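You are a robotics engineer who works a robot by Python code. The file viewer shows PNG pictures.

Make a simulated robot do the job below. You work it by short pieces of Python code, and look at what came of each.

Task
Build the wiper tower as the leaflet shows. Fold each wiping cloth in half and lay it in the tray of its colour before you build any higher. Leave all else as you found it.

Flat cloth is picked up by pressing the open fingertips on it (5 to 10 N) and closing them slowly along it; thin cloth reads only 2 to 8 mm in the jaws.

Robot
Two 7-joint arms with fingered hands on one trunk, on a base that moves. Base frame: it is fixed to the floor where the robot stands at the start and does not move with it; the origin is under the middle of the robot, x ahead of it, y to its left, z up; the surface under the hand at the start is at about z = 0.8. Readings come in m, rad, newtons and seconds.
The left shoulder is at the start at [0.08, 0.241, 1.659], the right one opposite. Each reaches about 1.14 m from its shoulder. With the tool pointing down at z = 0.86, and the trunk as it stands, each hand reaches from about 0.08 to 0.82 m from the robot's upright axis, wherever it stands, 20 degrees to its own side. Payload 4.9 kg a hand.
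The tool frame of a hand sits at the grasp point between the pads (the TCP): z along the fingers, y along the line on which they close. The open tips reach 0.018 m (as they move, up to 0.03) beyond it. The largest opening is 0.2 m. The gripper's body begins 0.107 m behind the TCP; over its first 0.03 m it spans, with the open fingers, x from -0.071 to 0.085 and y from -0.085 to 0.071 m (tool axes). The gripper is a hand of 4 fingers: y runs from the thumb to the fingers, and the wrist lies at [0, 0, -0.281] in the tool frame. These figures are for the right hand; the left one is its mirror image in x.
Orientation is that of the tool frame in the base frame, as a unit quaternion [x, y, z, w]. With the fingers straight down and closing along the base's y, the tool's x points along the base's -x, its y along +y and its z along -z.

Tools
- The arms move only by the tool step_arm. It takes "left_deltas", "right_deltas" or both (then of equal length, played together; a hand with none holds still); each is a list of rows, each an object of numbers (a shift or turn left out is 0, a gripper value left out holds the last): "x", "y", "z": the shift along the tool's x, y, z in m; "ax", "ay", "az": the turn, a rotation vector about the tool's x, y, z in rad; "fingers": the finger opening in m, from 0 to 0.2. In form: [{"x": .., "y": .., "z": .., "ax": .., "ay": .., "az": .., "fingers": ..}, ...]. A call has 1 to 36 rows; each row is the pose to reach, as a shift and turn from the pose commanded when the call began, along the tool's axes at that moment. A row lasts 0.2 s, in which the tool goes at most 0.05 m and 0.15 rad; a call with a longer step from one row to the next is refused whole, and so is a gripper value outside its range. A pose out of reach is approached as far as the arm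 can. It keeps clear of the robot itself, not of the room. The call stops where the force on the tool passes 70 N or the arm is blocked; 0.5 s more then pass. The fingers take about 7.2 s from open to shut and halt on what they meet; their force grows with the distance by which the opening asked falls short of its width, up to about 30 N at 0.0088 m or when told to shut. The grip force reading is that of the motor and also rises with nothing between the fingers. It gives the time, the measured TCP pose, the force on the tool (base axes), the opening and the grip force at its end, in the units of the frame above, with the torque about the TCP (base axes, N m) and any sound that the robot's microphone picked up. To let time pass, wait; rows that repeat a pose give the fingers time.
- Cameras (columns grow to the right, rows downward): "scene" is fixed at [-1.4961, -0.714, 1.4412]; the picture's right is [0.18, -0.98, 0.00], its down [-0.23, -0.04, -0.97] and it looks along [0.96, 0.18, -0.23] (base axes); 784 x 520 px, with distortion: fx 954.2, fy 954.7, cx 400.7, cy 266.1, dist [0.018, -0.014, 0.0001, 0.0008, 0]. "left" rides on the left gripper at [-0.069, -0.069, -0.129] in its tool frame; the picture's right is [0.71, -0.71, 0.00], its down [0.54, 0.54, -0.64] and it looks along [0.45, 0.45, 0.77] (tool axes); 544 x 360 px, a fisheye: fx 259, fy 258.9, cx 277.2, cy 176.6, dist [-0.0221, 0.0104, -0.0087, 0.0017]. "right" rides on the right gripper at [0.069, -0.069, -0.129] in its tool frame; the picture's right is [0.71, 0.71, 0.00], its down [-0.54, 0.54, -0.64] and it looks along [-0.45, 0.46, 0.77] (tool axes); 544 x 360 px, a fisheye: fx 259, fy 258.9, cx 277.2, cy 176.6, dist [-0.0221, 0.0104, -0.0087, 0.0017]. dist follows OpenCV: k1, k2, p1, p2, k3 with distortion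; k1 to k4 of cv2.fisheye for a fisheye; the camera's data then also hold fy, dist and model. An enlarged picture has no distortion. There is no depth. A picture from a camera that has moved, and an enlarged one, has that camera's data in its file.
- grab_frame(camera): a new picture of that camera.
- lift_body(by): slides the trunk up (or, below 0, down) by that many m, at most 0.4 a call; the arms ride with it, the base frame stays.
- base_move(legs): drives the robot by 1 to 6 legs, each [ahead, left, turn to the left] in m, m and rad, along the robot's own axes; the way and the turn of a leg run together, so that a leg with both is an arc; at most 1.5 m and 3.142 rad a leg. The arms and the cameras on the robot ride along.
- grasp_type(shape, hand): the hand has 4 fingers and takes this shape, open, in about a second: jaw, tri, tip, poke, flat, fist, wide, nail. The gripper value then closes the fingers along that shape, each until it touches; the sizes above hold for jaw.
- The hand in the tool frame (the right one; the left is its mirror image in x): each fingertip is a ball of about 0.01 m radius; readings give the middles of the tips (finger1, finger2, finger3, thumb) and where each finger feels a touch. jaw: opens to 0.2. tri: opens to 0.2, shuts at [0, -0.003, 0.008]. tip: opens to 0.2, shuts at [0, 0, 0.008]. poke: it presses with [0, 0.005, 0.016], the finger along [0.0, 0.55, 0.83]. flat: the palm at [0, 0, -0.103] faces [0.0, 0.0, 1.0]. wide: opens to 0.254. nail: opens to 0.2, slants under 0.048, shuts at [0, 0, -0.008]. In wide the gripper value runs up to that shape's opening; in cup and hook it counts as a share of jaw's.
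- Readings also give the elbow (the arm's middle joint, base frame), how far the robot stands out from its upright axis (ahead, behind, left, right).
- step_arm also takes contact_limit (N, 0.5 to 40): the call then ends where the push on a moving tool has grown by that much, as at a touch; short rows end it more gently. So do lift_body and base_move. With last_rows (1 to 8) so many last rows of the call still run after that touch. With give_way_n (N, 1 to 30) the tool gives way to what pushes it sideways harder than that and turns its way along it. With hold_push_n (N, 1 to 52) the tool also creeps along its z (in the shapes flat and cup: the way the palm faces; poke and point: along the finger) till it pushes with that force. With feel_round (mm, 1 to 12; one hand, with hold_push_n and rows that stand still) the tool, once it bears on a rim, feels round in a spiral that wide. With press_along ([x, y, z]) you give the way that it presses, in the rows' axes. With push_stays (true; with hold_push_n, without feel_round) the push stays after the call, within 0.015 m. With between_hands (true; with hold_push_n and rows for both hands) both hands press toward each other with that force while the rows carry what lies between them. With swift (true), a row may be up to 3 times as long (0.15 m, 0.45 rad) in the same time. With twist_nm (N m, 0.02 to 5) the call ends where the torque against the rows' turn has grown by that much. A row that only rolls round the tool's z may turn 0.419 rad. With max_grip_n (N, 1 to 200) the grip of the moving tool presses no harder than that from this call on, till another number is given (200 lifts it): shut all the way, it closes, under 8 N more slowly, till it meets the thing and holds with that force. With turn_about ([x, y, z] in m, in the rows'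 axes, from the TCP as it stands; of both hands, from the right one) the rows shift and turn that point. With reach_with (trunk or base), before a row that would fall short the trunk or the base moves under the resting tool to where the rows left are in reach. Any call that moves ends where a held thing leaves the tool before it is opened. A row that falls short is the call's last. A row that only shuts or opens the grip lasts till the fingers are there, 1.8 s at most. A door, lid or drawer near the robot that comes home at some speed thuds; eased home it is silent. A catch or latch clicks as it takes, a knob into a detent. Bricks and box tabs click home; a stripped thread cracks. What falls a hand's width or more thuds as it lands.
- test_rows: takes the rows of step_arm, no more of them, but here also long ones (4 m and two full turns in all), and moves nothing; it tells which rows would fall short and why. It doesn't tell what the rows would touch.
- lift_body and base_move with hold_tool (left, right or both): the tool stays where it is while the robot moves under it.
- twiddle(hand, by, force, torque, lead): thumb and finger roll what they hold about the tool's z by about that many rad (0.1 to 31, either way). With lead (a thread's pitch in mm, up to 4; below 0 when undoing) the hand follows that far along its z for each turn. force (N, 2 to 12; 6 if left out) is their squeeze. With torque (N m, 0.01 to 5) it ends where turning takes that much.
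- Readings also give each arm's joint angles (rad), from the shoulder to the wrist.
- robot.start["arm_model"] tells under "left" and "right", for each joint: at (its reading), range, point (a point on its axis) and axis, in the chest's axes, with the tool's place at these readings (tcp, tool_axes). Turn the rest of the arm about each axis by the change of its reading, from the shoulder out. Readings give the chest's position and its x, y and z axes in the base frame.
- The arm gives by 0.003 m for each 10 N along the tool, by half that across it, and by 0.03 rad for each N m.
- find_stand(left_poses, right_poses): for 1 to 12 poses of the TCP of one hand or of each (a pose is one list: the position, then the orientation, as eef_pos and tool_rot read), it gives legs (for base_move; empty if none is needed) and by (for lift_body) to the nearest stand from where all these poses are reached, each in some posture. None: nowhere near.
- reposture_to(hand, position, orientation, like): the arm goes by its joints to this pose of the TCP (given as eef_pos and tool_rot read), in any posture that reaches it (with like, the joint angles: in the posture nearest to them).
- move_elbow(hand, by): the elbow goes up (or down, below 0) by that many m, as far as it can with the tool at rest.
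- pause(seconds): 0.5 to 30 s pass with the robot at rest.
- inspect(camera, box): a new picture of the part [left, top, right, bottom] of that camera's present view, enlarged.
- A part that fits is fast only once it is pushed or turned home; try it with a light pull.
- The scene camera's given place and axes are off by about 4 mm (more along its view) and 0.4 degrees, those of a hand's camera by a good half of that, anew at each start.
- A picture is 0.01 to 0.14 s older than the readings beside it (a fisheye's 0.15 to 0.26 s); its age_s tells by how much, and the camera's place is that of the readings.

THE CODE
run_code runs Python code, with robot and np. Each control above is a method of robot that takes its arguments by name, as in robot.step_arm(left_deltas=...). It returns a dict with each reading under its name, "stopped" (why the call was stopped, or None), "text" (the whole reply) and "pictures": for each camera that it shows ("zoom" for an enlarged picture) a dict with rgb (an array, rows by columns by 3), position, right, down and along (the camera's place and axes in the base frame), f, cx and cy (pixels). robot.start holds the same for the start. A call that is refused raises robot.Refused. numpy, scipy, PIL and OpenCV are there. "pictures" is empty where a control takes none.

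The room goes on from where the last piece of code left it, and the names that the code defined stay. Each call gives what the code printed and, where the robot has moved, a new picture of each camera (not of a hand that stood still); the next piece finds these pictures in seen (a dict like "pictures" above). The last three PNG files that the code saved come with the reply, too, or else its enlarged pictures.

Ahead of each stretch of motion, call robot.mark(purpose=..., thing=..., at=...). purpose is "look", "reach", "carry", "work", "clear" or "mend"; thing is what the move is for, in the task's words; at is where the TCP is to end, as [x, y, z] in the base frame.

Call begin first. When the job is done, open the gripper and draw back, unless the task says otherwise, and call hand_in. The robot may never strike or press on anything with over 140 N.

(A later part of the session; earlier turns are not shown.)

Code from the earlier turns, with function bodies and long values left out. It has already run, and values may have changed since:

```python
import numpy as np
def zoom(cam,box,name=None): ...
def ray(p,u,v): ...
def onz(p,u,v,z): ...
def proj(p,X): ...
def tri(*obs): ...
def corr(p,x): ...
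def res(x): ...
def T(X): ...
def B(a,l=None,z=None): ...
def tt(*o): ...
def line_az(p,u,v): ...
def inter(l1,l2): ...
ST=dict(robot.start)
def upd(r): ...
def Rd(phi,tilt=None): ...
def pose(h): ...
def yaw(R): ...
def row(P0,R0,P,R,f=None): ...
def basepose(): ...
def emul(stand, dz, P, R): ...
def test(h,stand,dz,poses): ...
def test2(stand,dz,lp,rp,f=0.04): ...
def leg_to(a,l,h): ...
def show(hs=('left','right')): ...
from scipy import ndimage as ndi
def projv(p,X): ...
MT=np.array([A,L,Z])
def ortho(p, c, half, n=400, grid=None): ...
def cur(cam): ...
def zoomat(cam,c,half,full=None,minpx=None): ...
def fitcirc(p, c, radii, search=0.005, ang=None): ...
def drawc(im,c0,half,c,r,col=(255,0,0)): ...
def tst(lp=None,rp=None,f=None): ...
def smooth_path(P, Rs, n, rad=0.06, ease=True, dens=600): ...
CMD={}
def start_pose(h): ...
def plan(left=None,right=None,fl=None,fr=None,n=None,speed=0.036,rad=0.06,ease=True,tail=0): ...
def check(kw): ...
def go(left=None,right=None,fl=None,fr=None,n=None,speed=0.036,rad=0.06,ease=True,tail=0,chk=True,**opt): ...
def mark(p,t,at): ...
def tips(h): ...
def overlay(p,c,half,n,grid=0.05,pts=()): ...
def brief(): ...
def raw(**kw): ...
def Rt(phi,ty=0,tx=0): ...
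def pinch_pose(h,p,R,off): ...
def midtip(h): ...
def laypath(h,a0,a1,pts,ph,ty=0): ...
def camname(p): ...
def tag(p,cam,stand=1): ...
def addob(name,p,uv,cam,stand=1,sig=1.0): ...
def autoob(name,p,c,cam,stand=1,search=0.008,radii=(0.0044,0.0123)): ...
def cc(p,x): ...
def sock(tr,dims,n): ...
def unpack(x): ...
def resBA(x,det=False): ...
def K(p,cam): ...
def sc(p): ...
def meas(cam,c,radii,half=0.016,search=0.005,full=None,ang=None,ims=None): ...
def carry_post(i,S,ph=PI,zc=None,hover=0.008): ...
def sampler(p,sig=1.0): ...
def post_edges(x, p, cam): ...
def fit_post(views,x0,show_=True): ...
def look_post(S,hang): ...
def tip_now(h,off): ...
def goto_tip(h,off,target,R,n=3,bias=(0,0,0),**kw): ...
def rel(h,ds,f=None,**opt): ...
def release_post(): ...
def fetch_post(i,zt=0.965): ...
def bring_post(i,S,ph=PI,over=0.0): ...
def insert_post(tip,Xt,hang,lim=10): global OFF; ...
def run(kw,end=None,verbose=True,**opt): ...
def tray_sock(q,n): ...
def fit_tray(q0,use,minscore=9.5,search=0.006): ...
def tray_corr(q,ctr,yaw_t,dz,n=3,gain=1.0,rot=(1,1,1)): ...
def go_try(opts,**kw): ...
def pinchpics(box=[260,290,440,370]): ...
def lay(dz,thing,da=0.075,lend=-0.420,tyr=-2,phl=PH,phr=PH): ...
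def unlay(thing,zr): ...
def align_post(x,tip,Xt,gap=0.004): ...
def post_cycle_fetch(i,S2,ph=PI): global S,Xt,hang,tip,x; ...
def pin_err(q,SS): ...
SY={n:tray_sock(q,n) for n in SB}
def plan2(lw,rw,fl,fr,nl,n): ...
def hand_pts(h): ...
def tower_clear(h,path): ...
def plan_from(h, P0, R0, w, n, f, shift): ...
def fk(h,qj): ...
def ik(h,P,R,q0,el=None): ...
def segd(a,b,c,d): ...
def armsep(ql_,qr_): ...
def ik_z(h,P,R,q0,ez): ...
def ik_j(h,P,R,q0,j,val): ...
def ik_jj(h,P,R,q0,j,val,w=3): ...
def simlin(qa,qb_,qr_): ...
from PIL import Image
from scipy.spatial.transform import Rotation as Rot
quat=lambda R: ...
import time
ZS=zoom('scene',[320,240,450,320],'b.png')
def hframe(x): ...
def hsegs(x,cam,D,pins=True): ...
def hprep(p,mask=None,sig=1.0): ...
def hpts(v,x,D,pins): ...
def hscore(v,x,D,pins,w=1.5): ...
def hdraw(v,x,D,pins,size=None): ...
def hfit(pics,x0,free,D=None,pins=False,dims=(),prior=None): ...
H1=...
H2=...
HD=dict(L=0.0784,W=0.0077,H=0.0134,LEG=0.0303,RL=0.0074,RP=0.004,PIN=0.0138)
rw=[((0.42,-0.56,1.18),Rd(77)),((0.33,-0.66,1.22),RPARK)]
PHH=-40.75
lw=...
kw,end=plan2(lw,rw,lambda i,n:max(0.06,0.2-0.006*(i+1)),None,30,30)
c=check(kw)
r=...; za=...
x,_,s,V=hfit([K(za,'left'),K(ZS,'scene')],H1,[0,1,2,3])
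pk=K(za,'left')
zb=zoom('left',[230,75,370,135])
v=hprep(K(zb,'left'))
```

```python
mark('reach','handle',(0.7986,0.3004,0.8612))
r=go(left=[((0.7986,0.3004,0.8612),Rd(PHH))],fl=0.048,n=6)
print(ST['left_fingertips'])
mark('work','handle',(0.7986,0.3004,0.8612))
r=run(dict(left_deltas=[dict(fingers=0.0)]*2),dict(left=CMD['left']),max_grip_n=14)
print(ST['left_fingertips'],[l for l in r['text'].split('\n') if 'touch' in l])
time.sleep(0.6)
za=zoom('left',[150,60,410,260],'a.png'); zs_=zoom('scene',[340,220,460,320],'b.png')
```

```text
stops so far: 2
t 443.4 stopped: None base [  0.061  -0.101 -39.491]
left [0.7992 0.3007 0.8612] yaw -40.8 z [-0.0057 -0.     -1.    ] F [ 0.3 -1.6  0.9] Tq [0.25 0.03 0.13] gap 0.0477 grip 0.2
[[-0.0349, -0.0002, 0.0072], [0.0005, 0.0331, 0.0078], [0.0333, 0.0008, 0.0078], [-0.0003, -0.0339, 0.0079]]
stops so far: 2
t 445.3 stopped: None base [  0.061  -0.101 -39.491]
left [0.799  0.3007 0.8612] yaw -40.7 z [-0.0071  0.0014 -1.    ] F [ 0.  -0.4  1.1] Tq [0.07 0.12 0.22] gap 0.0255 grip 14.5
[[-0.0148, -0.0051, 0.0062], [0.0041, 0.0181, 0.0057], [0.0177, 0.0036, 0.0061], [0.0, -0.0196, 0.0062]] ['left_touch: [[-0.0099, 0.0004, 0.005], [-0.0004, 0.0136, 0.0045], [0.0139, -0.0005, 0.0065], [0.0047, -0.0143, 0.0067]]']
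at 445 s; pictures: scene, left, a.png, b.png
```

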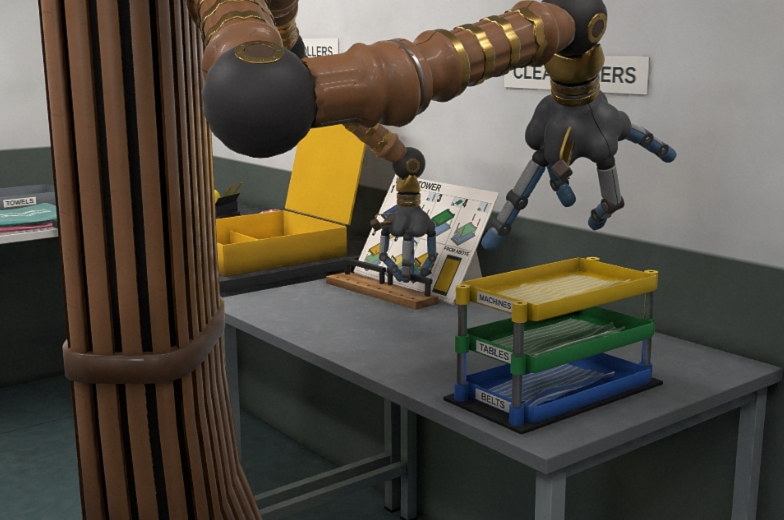

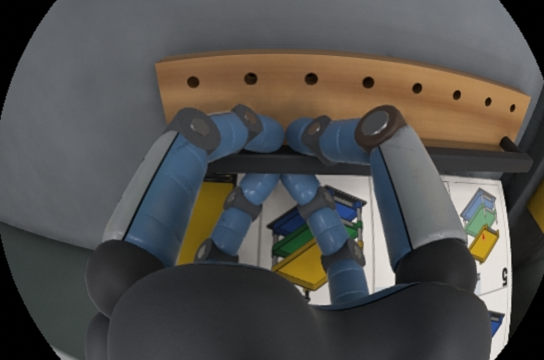

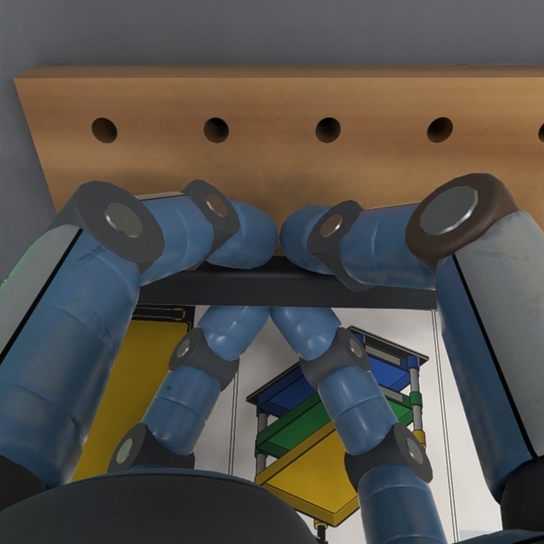

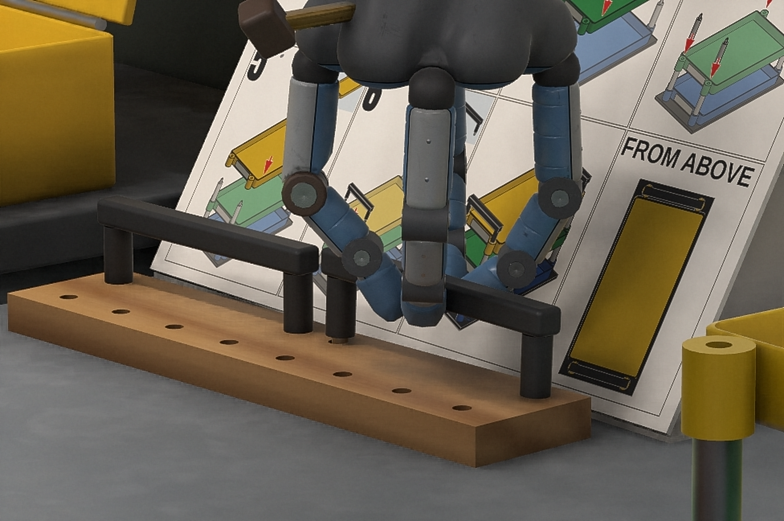

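```python
mark('carry','handle',(0.774,-0.384,1.085))
r=rel('left',[(0,0,d) for d in (0.004,0.009,0.014,0.019,0.024)],contact_limit=10)
print(ST['left_fingertips'])
zs_=zoom('scene',[340,220,460,320],'b.png')
if not r['stopped']:
    p=T(pose('left')[0])
    r=go(left=[((p[0]-0.01,p[1]-0.005,0.96),Rd(PHH)),((0.772,0.05,1.10),Rd(PHH-1.5)),((0.774,-0.25,1.125),Rd(PHH-3.5)),((0.774,-0.384,1.115),Rd(PHH-4.4)),((0.774,-0.3845,1.083),Rd(PHH-4.4))],n=30,rad=0.05)
    print(ST['left_fingertips'],ST['left_joint angles'])
    time.sleep(0.6)
    za=zoom('left',[150,60,410,260],'a.png'); zs_=zoom('scene',[560,200,680,300],'c.png')
```

```text
stops so far: 2
t 446.8 stopped: None base [  0.061  -0.101 -39.491]
left [0.7987 0.3004 0.8854] yaw -40.8 z [-0.0057  0.0028 -1.    ] F [-1.   0.3 -1.1] Tq [-0.21 -0.28  0.13] gap 0.0251 grip 13.8
[[-0.0158, -0.0056, 0.0058], [0.0033, 0.0189, 0.0055], [0.0177, 0.0036, 0.0061], [0.0, -0.0196, 0.0062]]
stops so far: 2
t 454.0 stopped: None base [  0.061  -0.101 -39.491]
left [ 0.7734 -0.3844  1.0819] yaw -45.4 z [ 0.0014 -0.0015 -1.    ] F [-0.9 -0.5  0. ] Tq [-0.04 -0.23  0.13] gap 0.0243 grip 14.0
[[-0.0158, -0.0056, 0.0058], [0.0033, 0.0189, 0.0055], [0.0177, 0.0036, 0.0061], [0.0, -0.0196, 0.0062]] [0.733, 1.391, -1.845, 1.532, 1.391, -1.29, 0.749]
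at 454 s; pictures: scene, left, b.png, a.png, c.png
```

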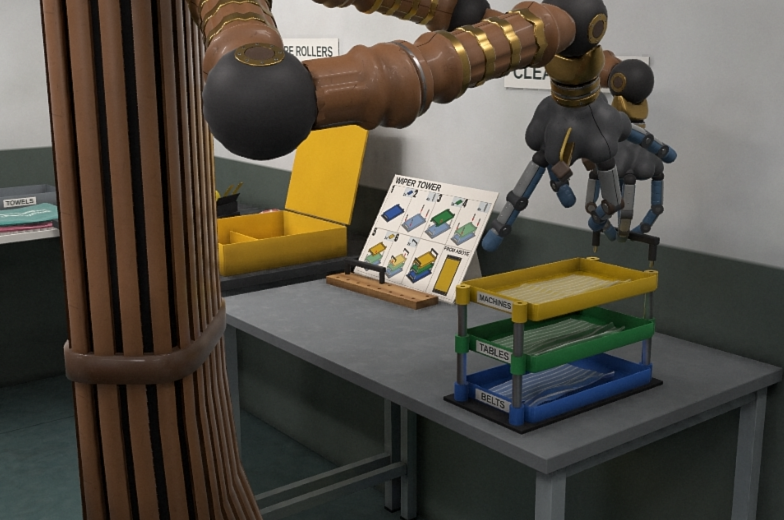

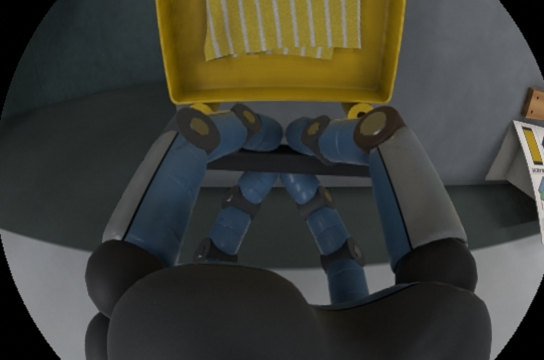

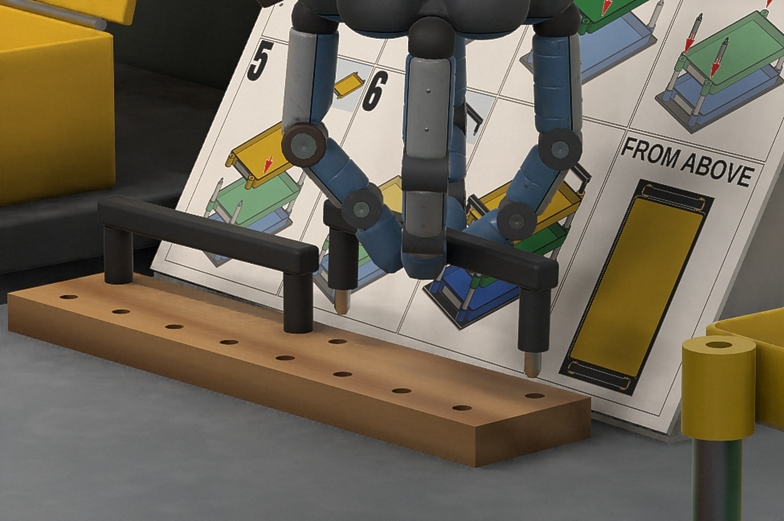

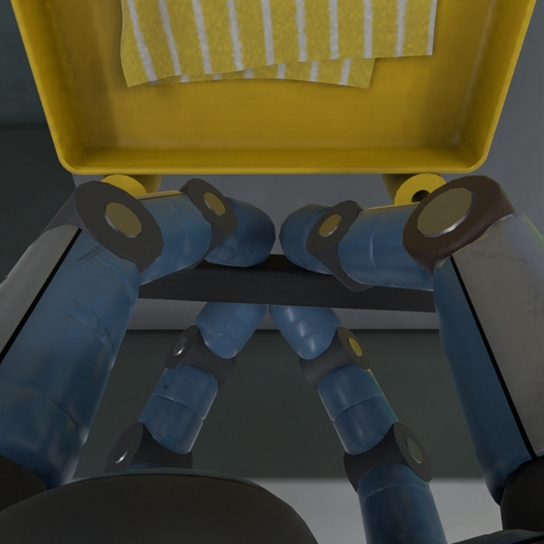

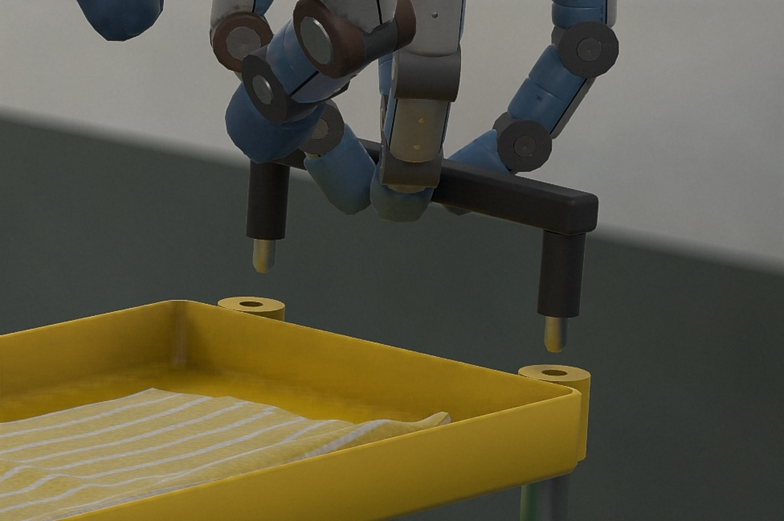

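```python
zr_=zoomat('right',np.array([0.774,-0.384,1.04]),0.075,K(cur('right'),'right')); Image.fromarray(zr_['rgb']).save('b.png')
zl_=zoom('left',[190,95,390,195]); zs2=zoom('scene',[580,220,675,285])
x0=np.array([0.774,-0.384,1.0149+0.0245,np.radians(2),np.radians(1),0])
vs=[hprep(K(zl_,'left')),hprep(K(zs2,'scene')),hprep(K(zr_,'right'))]
Image.fromarray(np.hstack([hdraw(v,x0,HD,True,520) for v in vs])).save('a.png')
print([v['p']['rgb'].shape for v in vs])
```

```text
[(544, 544, 3), (521, 784, 3), (544, 544, 3)]
at 454 s; pictures: b.png, a.png
```

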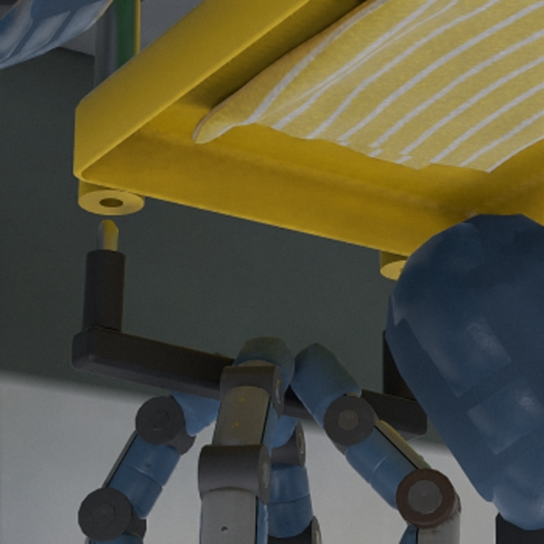

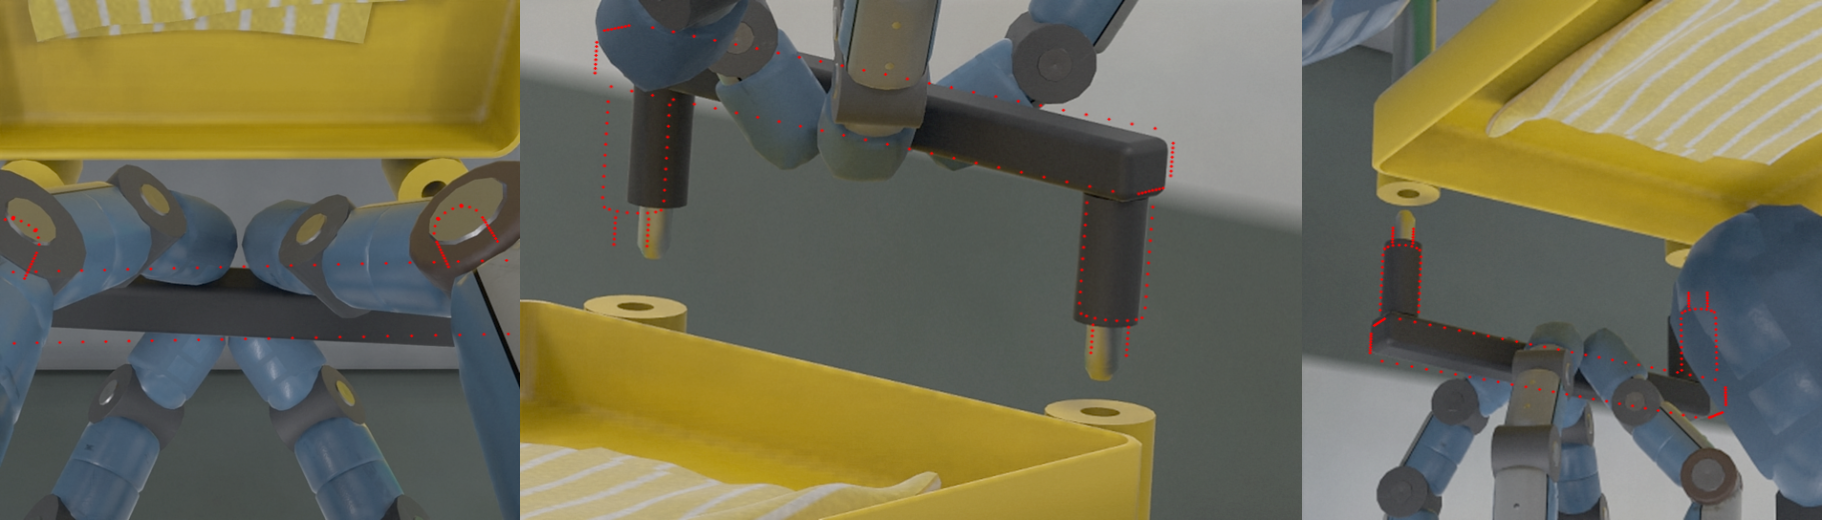

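```python
def hscore(v,x,D,pins,w=1.5):
    uv,n=hpts(v,x,D,pins); H_,W_=v['im'].shape[:2]
    f=lambda q:np.stack([ndi.map_coordinates(v['im'][...,k],[q[:,1],q[:,0]],order=1,mode='nearest') for k in range(3)],-1)
    g=np.sqrt(np.linalg.norm(f(uv+w*n)-f(uv-w*n),axis=1))
    rects=v['p'].get('rects') or [(0,0,W_,H_)]
    wt=np.max([np.clip(np.min([uv[:,0]-a,uv[:,1]-b,c-uv[:,0],d-uv[:,1]],axis=0)/8,0,1) for a,b,c,d in rects],axis=0)
    return (g*wt).sum()/max(wt.sum(),5)
def wr(p,rects): q=dict(p); q['rects']=rects; return q
PL=wr(K(zl_,'left'),[(70,330,475,375),(232,262,278,300)])
PS=wr(K(zs2,'scene'),[(405,60,700,400),(90,95,190,270)])
PR=wr(K(zr_,'right'),[(40,200,215,420)])
x0=np.array([0.775,-0.385,1.039,np.radians(-3),np.radians(1.5),0])
for pics in ([PL,PS],[PL,PS,PR]):
    x,_,s,V=hfit(pics,x0,range(6),pins=True); print(x[:3].round(4),np.degrees(x[3:]).round(2),s)
    O,Q=hframe(x); tipsH={'L':O+Q@[0,0.07,-0.0142],'R':O+Q@[0,-0.07,-0.0142]}
    print({k:((v-SY['F'+k])*1000).round(1) for k,v in tipsH.items()})
Image.fromarray(np.hstack([hdraw(v,x,HD,True,520) for v in V])).save('a.png')
for nm,p in (('scene',PS),('right',PR),('left',PL)):
    for k in 'LR':
        if nm=='right' and k=='L': continue
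        X,s=fitcirc(p,SY['F'+k],[0.0044,0.0123],0.004,ang=(100,260) if nm=='left' else None); print(nm,k,((X-SY['F'+k])*1000).round(1),round(s,1))
```

```text
[ 0.7722 -0.388   1.0402] [-2.75  1.4  -0.17] [np.float64(1.9), np.float64(1.55)]
{'L': array([ 1.2, -3.3, 12.9]), 'R': array([-5. , -3.1,  9.4])}
[ 0.7722 -0.3879  1.0402] [-2.8   1.37 -0.18] [np.float64(1.89), np.float64(1.53), np.float64(1.18)]
{'L': array([ 1.3, -3.2, 12.9]), 'R': array([-5.1, -3. ,  9.4])}
scene L [0.4 0.9 0. ] 13.8
scene R [0.3 0.5 0. ] 13.1
right R [-1.   0.7  0. ] 11.6
left L [-2.  0.  0.] 14.7
left R [-2.6  0.3  0. ] 9.4
at 454 s; pictures: a.png
```

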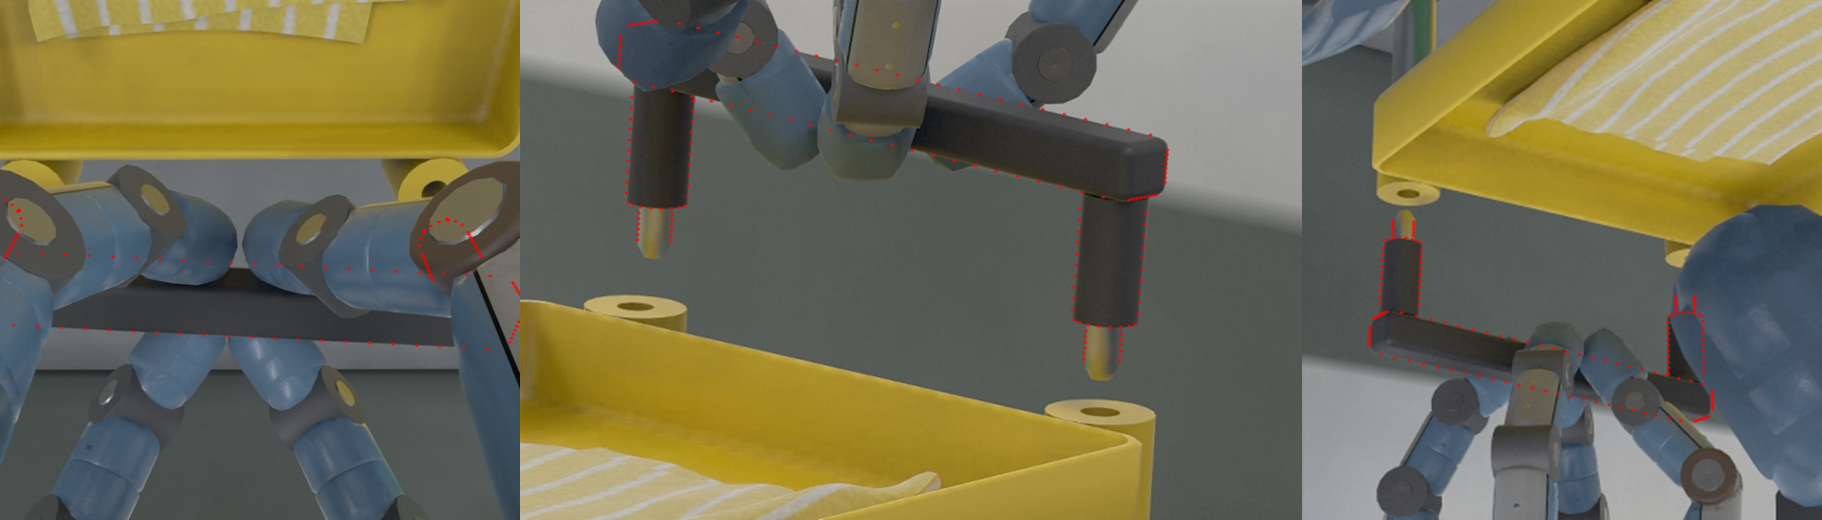

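```python
def shifted(p,d):
    q=dict(p); q['position']=np.array(p['position'])-B(*d); return q
def hreport(x,end):
    O,Q=hframe(x); t={'L':O+Q@[0,0.07,-0.0142],'R':O+Q@[0,-0.07,-0.0142]}
    print(x[:3].round(4),np.degrees(x[3:]).round(2),{k:((v-SY[end+k])*1000).round(1) for k,v in t.items()})
# tray wall as an extra check of the left camera: sockets
im=ortho(PL,SY['FL'],0.02,300); X,s=fitcirc(PL,SY['FL'],[0.0044,0.0123],0.004,ang=(100,260)); drawc(im,SY['FL'],0.02,X,0.0123); drawc(im,SY['FL'],0.02,X,0.0044)
im2=ortho(PL,SY['FR'],0.02,300); X2,s=fitcirc(PL,SY['FR'],[0.0123],0.004,ang=(130,230)); drawc(im2,SY['FR'],0.02,X2,0.0123); print(X-SY['FL'],X2-SY['FR'])
Image.fromarray(np.hstack([im,im2])).save('a.png')
pics=[shifted(PL,(-0.0020,0,0)),shifted(PS,(0.00035,0.0007,0)),shifted(PR,(-0.001,0.0007,0))]
for pp in (pics[:2],pics,pics[1:]):
    xx,_,s,V=hfit(pp,x+[0.002,0.001,0,0,0,0],range(6),pins=True); hreport(xx,'F'); print(s)
    if len(pp)==3: XH=xx
```

```text
[-0.002  0.     0.   ] [-0.0017  0.0007  0.    ]
[ 0.7749 -0.3864  1.0394] [-2.66  1.44 -0.05] {'L': array([ 3.8, -1.6, 12.2]), 'R': array([-2.3, -1.4,  8.5])}
[np.float64(1.85), np.float64(1.58)]
[ 0.7748 -0.3865  1.0395] [-2.6   1.43 -0.  ] {'L': array([ 3.6, -1.8, 12.2]), 'R': array([-2.3, -1.6,  8.6])}
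[np.float64(1.84), np.float64(1.55), np.float64(1.12)]
[ 0.7728 -0.388   1.04  ] [-2.71  1.39  0.12] {'L': array([ 1.7, -3.3, 12.7]), 'R': array([-4.4, -3.1,  9.2])}
[np.float64(1.55), np.float64(1.22)]
at 454 s; pictures: a.png
```

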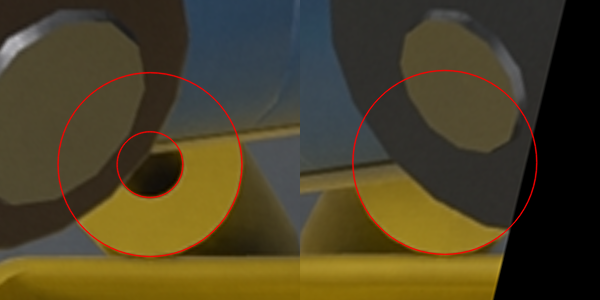

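```python
def halign(x,end,gap=0.004,n=4,extra=0):
    O,Q=hframe(x); d=SY[end+'L']-SY[end+'R']; yw=np.arctan2(-d[0],d[1])+extra
    Ot=(SY[end+'L']+SY[end+'R'])/2+[0,0,0.0142+gap]; Qt=Rot.from_euler('Z',yw).as_matrix()
    dQ=MT.T@(Qt@Q.T)@MT   # in base axes
    P0,R0=start_pose('left'); Pm,Rm=pose('left')
    Pn=B(*Ot)+dQ@(Pm-B(*O)); P1=P0+(Pn-Pm)
    return go(left=[(T(P1),dQ@R0)],n=n)
print(np.allclose(MT.T@np.array([1,0,0]),B(1,0,0)))
XH=np.array([0.7745,-0.3866,1.0395,np.radians(-2.65),np.radians(1.43),0])
Pm0,Rm0=pose('left')
mark('carry','handle',(0.773,-0.383,1.075))
r=halign(XH,'F')
def hpredict(x,Pa,Ra):
    Pb,Rb=pose('left'); O,Q=hframe(x); dQ=Rb@Ra.T; On=T(Pb+dQ@(B(*O)-Pa)); Qn=MT@dQ@MT.T@Q
    return np.r_[On,Rot.from_matrix(Qn).as_euler('ZXY')]
xp=hpredict(XH,Pm0,Rm0); hreport(xp,'F')
time.sleep(0.6)
zl_=zoom('left',[190,95,390,195]); zs2=zoom('scene',[580,220,675,285]); zr_=zoomat('right',np.array([0.774,-0.384,1.04]),0.075,K(cur('right'),'right'))
PL=wr(K(zl_,'left'),[(70,330,475,375),(232,262,278,300)]); PS=wr(K(zs2,'scene'),[(405,60,700,405),(80,100,190,290)]); PR=wr(K(zr_,'right'),[(40,200,215,420)])
pics=[shifted(PL,(-0.0020,0,0)),shifted(PS,(0.00035,0.0007,0)),shifted(PR,(-0.001,0.0007,0))]
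xx,_,s,V=hfit(pics,xp,range(6),pins=True); hreport(xx,'F'); print(s)
Image.fromarray(np.hstack([hdraw(v,xx,HD,True,520) for v in V])).save('a.png'); Image.fromarray(zs2['rgb']).save('b.png')
```

```text
True
stops so far: 2
t 455.4 stopped: None base [  0.061  -0.101 -39.491]
left [ 0.7732 -0.3812  1.0759] yaw -42.7 z [-0.0032 -0.0226 -0.9997] F [-0.2 -0.5 -0.1] Tq [ 0.1  -0.04  0.28] gap 0.0243 grip 13.9
[ 0.7742 -0.3842  1.0335] [-0.01  0.22  0.26] {'L': array([-0.2,  0.4,  4.8]), 'R': array([0.2, 0.4, 4.2])}
[ 0.7747 -0.3837  1.0333] [-0.1   0.09  0.29] {'L': array([0.4, 0.8, 4.4]), 'R': array([0.6, 0.8, 4.1])}
[np.float64(1.91), np.float64(1.52), np.float64(1.33)]
at 455 s; pictures: scene, left, a.png, b.png
```

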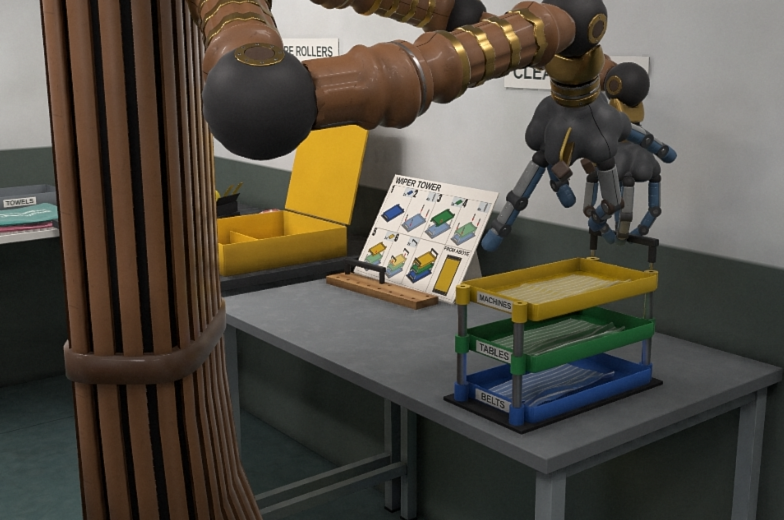

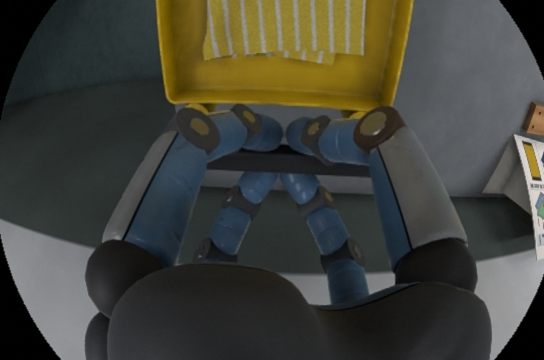

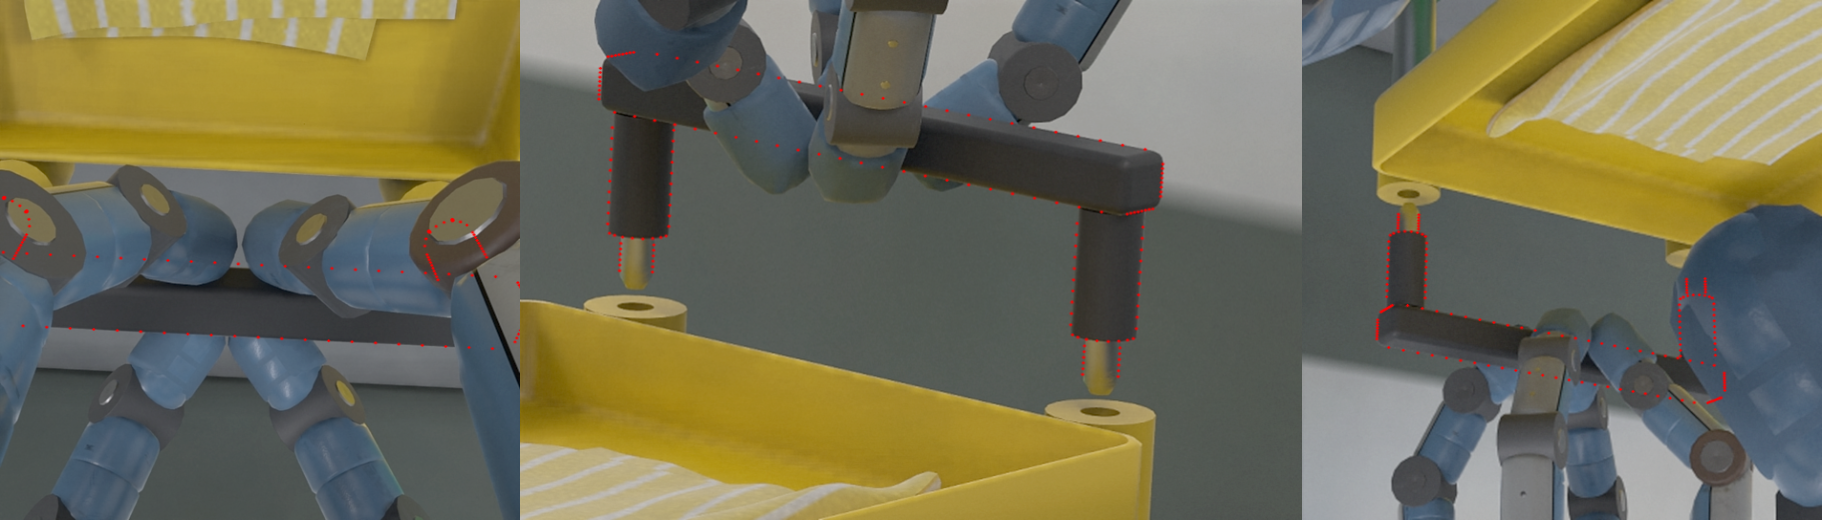

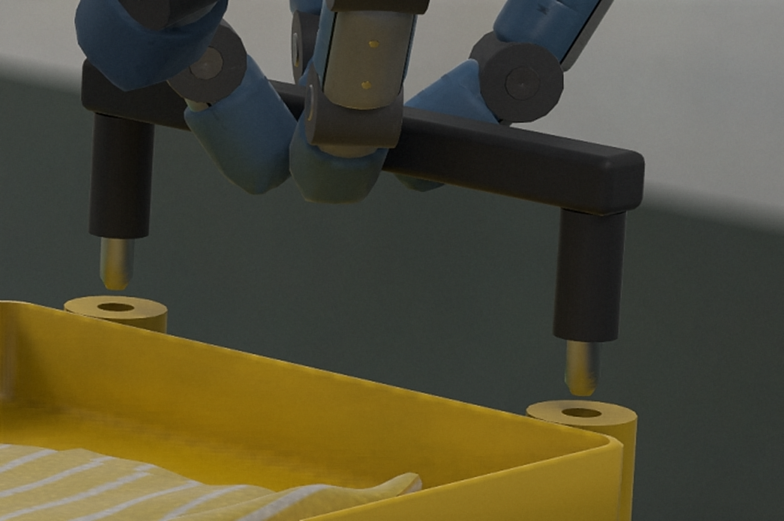

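```python
Pm0,Rm0=pose('left'); XH=xx.copy()
mark('work','handle',(0.773,-0.3815,1.057))
r=rel('left',[(-0.0003,-0.0005,-z) for z in (0.003,0.007,0.011,0.015,0.0185,0.0215)],contact_limit=10)
xp=hpredict(XH,Pm0,Rm0); hreport(xp,'F'); print(ST['left_fingertips'],[l for l in r['text'].split('\n') if 'sound' in l or 'heard' in l])
time.sleep(0.6)
zs2=zoom('scene',[580,220,675,285],'b.png'); zr_=zoomat('right',np.array([0.774,-0.384,1.04]),0.075,K(cur('right'),'right')); Image.fromarray(zr_['rgb']).save('a.png')
```

```text
stops so far: 2
t 457.1 stopped: None base [  0.061  -0.101 -39.491]
left [ 0.7725 -0.3821  1.057 ] yaw -42.9 z [-0.0018 -0.024  -0.9997] F [-0.5 -0.2  7.8] Tq [-0.17 -0.11  0.14] gap 0.0245 grip 13.8
[ 0.7741 -0.3847  1.0144] [-0.22  0.01  0.21] {'L': array([ -0. ,  -0.2, -14.6]), 'R': array([ -0.1,  -0.2, -14.7])}
[[-0.0158, -0.0056, 0.0058], [0.0033, 0.0189, 0.0055], [0.0177, 0.0036, 0.0061], [0.0, -0.0196, 0.0062]] []
at 457 s; pictures: scene, left, b.png, a.png
```

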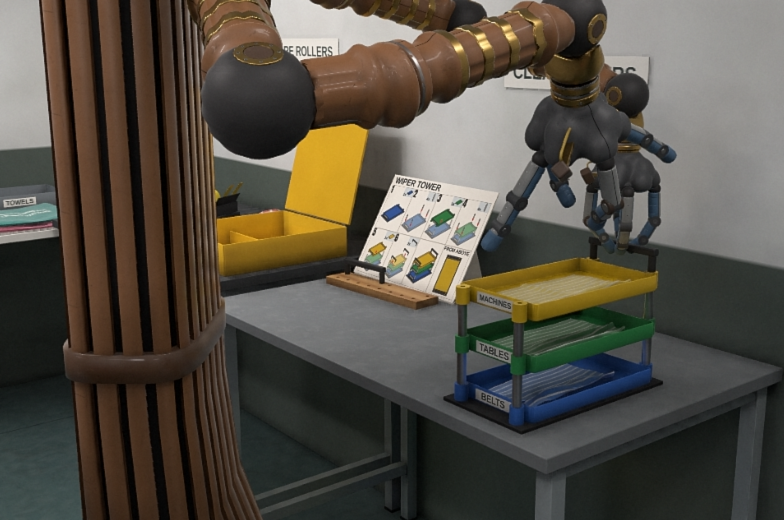

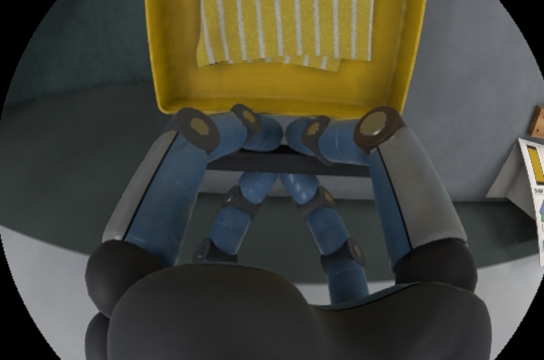

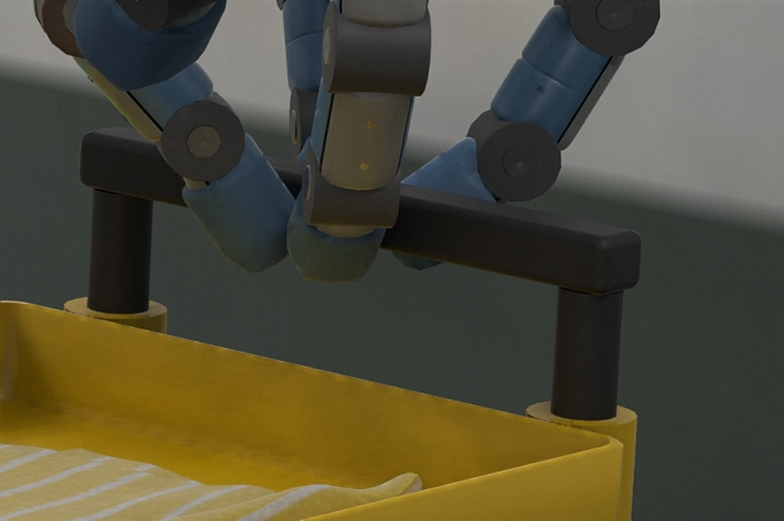

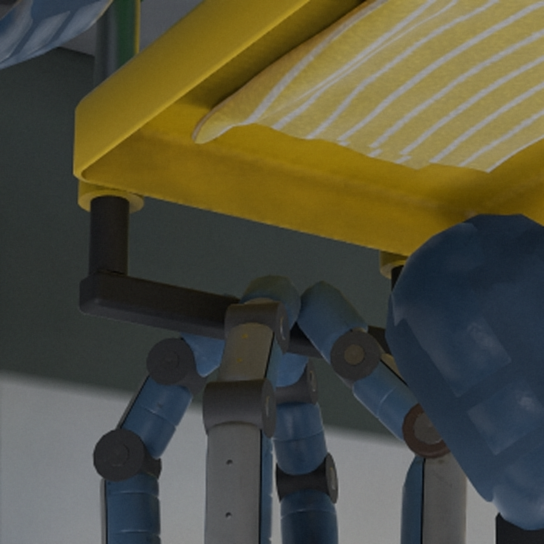

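```python
P,R=start_pose('left'); p=T(pose('left')[0])
mark('clear','handle',(p[0],p[1],1.10))
r=run(dict(left_deltas=[row(P,R,P+B(0,0,0.0015),R,0.052)]),dict(left=(P+B(0,0,0.0015),R)),max_grip_n=200)
print(ST['left_finger_gap'],ST['left_fingertips'])
if ST['left_finger_gap']>0.04:
    PH2=-40.45
    tgt=(0.7874-0.0013,0.4705-0.0008)
    mark('reach','handle',(*tgt,0.8612))
    r=go(left=[((p[0],p[1],1.125),R),((0.765,0.05,1.10),Rd(-41)),((tgt[0]-0.005,tgt[1]-0.02,0.98),Rd(PH2)),((*tgt,0.90),Rd(PH2))],fl=0.05,n=32,rad=0.045)
    print(ST['left_joint angles'])
    time.sleep(0.6)
    zb=zoom('left',[215,85,355,165]); v=hprep(K(zb,'left'))
    Image.fromarray(hdraw(v,H2,HD,False,544)).save('a.png'); zoom('scene',[570,220,680,300],'b.png')
```

```text
stops so far: 2
t 457.8 stopped: None base [  0.061  -0.101 -39.491]
left [ 0.7724 -0.3823  1.056 ] yaw -42.7 z [-0.0032 -0.0226 -0.9997] F [-0.5 -0.3  2.5] Tq [-0.14 -0.11  0.12] gap 0.0279 grip 0.1
0.0279 [[-0.0179, -0.006, 0.0062], [0.0038, 0.021, 0.0063], [0.0208, 0.0053, 0.0058], [0.0001, -0.022, 0.0071]]
at 458 s; pictures: scene, left
```

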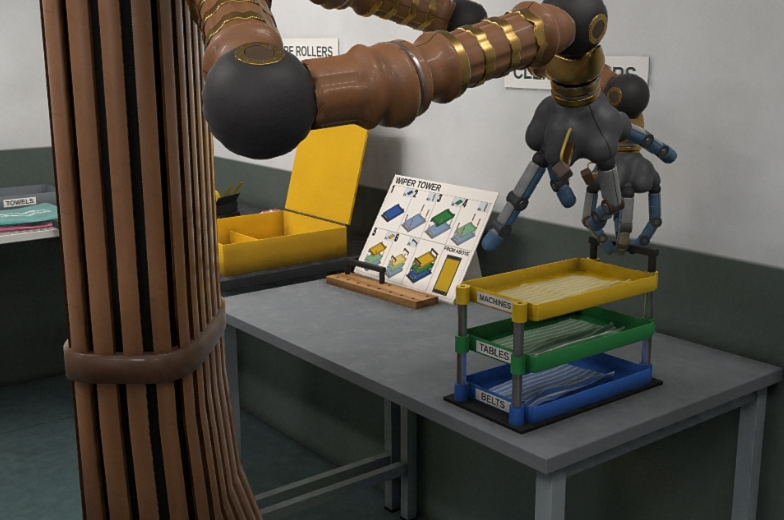

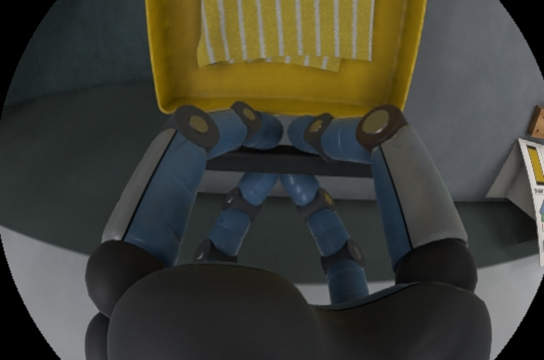

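```python
r=run(dict(left_deltas=[dict(fingers=0.052)]),dict(left=CMD['left']))
print(ST['left_finger_gap'],ST['left_fingertips'])
P,R=start_pose('left'); p=T(pose('left')[0])
if ST['left_finger_gap']>0.04:
    PH2=-40.45
    tgt=(0.7874-0.0013,0.4705-0.0008)
    mark('reach','handle',(*tgt,0.8612))
    r=go(left=[((p[0],p[1],1.125),R),((0.765,0.05,1.10),Rd(-41)),((tgt[0]-0.005,tgt[1]-0.02,0.98),Rd(PH2)),((*tgt,0.90),Rd(PH2))],fl=0.05,n=32,rad=0.045)
    print(ST['left_joint angles'])
    time.sleep(0.6)
    zb=zoom('left',[215,85,355,165]); v=hprep(K(zb,'left'))
    Image.fromarray(hdraw(v,H2,HD,False,544)).save('a.png'); zoom('scene',[570,220,680,300],'b.png')
```

```text
stops so far: 2
t 458.5 stopped: None base [  0.061  -0.101 -39.491]
left [ 0.7723 -0.3819  1.0556] yaw -42.9 z [-0.0032 -0.0226 -0.9997] F [0.5 0.3 1. ] Tq [-0.21  0.08  0.1 ] gap 0.0517 grip 0.0
0.0517 [[-0.0348, 0.0001, 0.0078], [-0.0006, 0.0344, 0.0084], [0.0361, -0.0001, 0.0084], [0.0007, -0.036, 0.0075]]
stops so far: 2
t 466.0 stopped: None base [  0.061  -0.101 -39.491]
left [0.7868 0.4701 0.9006] yaw -40.6 z [-0.      0.0028 -1.    ] F [-0.4  0.6  0.4] Tq [-0.07 -0.18  0.32] gap 0.05 grip 0.1
[1.829, 1.381, -2.342, 1.1, 1.768, -0.799, -0.749]
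at 466 s; pictures: scene, left, a.png, b.png
```

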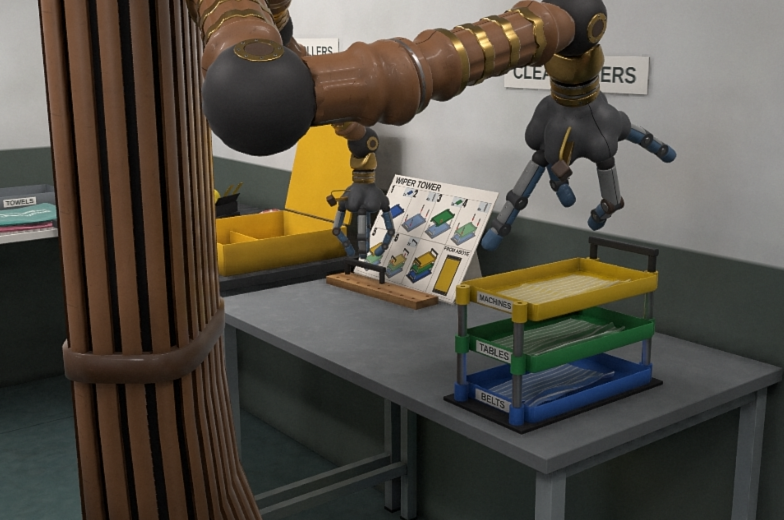

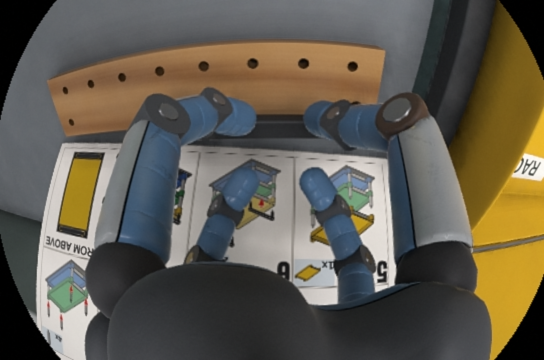

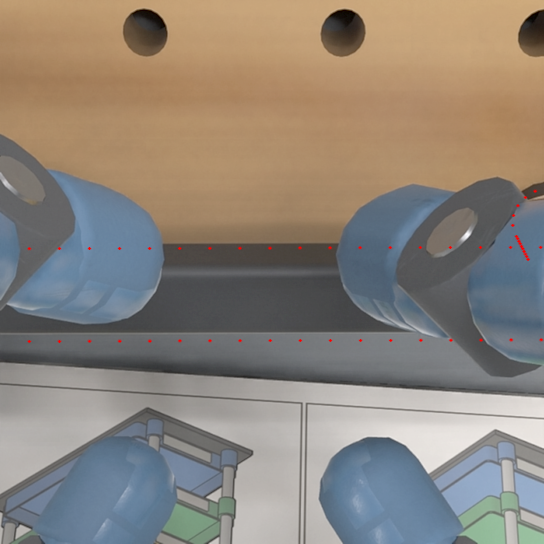

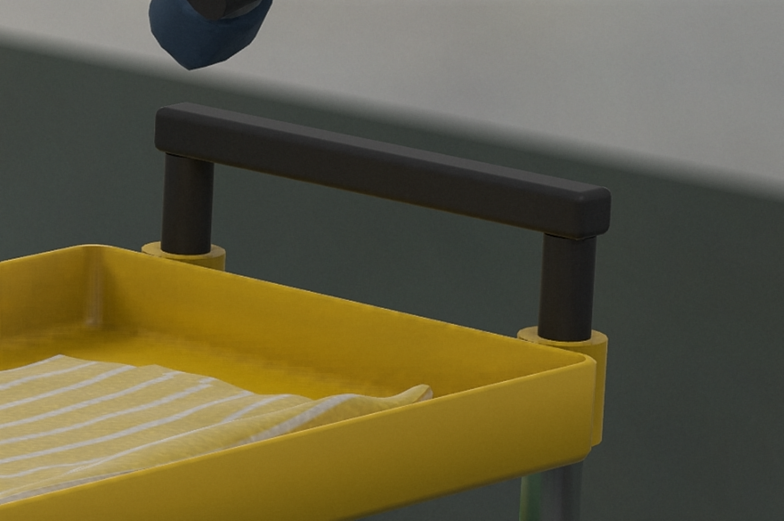

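```python
mark('reach','handle',(*tgt,0.8612))
r=go(left=[((tgt[0]-0.0002,tgt[1],0.8612),Rd(PH2))],fl=0.047,n=5)
mark('work','handle',(*tgt,0.8612))
r=run(dict(left_deltas=[dict(fingers=0.0)]*2),dict(left=CMD['left']),max_grip_n=14)
print(ST['left_fingertips'],[l for l in r['text'].split('\n') if 'touch' in l])
ok=0.018<ST['left_finger_gap']<0.032 and ST['left_grasp_force']>10
if ok:
    mark('carry','handle',(0.430,-0.3835,1.083))
    r=rel('left',[(0,0,d) for d in (0.004,0.009,0.014,0.019,0.024)],contact_limit=10)
    print(ST['left_fingertips'],ST['left_finger_gap'])
zs_=zoom('scene',[310,210,430,310],'b.png')
if ok and not r['stopped'] and ST['left_finger_gap']>0.018:
    p=T(pose('left')[0])
    r=go(left=[((p[0]-0.012,p[1]-0.008,0.965),Rd(PH2)),((0.62,0.06,1.10),Rd(-42)),((0.465,-0.25,1.125),Rd(-43.5)),((0.430,-0.3835,1.115),Rd(-44)),((0.430,-0.3835,1.083),Rd(-44))],n=35,rad=0.05)
    print(ST['left_fingertips'],ST['left_joint angles'])
    time.sleep(0.6)
    zl_=zoom('left',[190,95,390,195]); zs2=zoom('scene',[440,235,550,320]); zr_=zoomat('right',np.array([0.430,-0.384,1.04]),0.075,K(cur('right'),'right'))
    x0=np.array([0.430,-0.384,1.040,0,0,0])
    Image.fromarray(np.hstack([hdraw(hprep(pp),x0,HD,True,520) for pp in (K(zl_,'left'),K(zs2,'scene'),K(zr_,'right'))])).save('a.png')
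```

```text
stops so far: 2
t 467.3 stopped: None base [  0.061  -0.101 -39.491]
left [0.7867 0.4699 0.861 ] yaw -40.7 z [-0.0042  0.0014 -1.    ] F [-0.  -0.4  1.1] Tq [ 0.06 -0.05  0.31] gap 0.0458 grip 0.2
stops so far: 2
t 469.2 stopped: None base [  0.061  -0.101 -39.491]
left [0.7867 0.4701 0.8611] yaw -40.4 z [-0.0043  0.0014 -1.    ] F [-0.2  1.6  1.2] Tq [-0.19  0.02  0.34] gap 0.023 grip 14.4
[[-0.0161, -0.0044, 0.0055], [0.0049, 0.0181, 0.0056], [0.0179, 0.0038, 0.0064], [-0.0001, -0.0191, 0.008]] ['left_touch: [[-0.0115, 0.0008, 0.0056], [-0.001, 0.0134, 0.0058], [0.0128, -0.001, 0.0065], [0.0047, -0.0141, 0.007]]']
stops so far: 2
t 470.7 stopped: None base [  0.061  -0.101 -39.491]
left [0.7865 0.4696 0.8855] yaw -40.6 z [-0.0014  0.0014 -1.    ] F [-0.2  0.2 -1.4] Tq [-0.12 -0.09  0.06] gap 0.0219 grip 14.3
[[-0.0175, -0.0031, 0.0069], [0.0029, 0.0184, 0.0062], [0.0179, 0.0038, 0.0064], [-0.0001, -0.0195, 0.0082]] 0.0219
stops so far: 2
t 479.0 stopped: None base [  0.061  -0.101 -39.491]
left [ 0.4295 -0.3835  1.0835] yaw -44.0 z [-0.0043 -0.0013 -1.    ] F [-1.6 -0.2  0.1] Tq [-0.07 -0.41  0.13] gap 0.0239 grip 14.2
[[-0.0175, -0.0031, 0.0069], [0.0029, 0.0184, 0.0062], [0.0183, 0.0044, 0.0059], [-0.0009, -0.0186, 0.0069]] [0.531, 1.319, -1.944, 2.136, 1.152, -1.401, 1.611]
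at 479 s; pictures: scene, left, b.png, a.png
```

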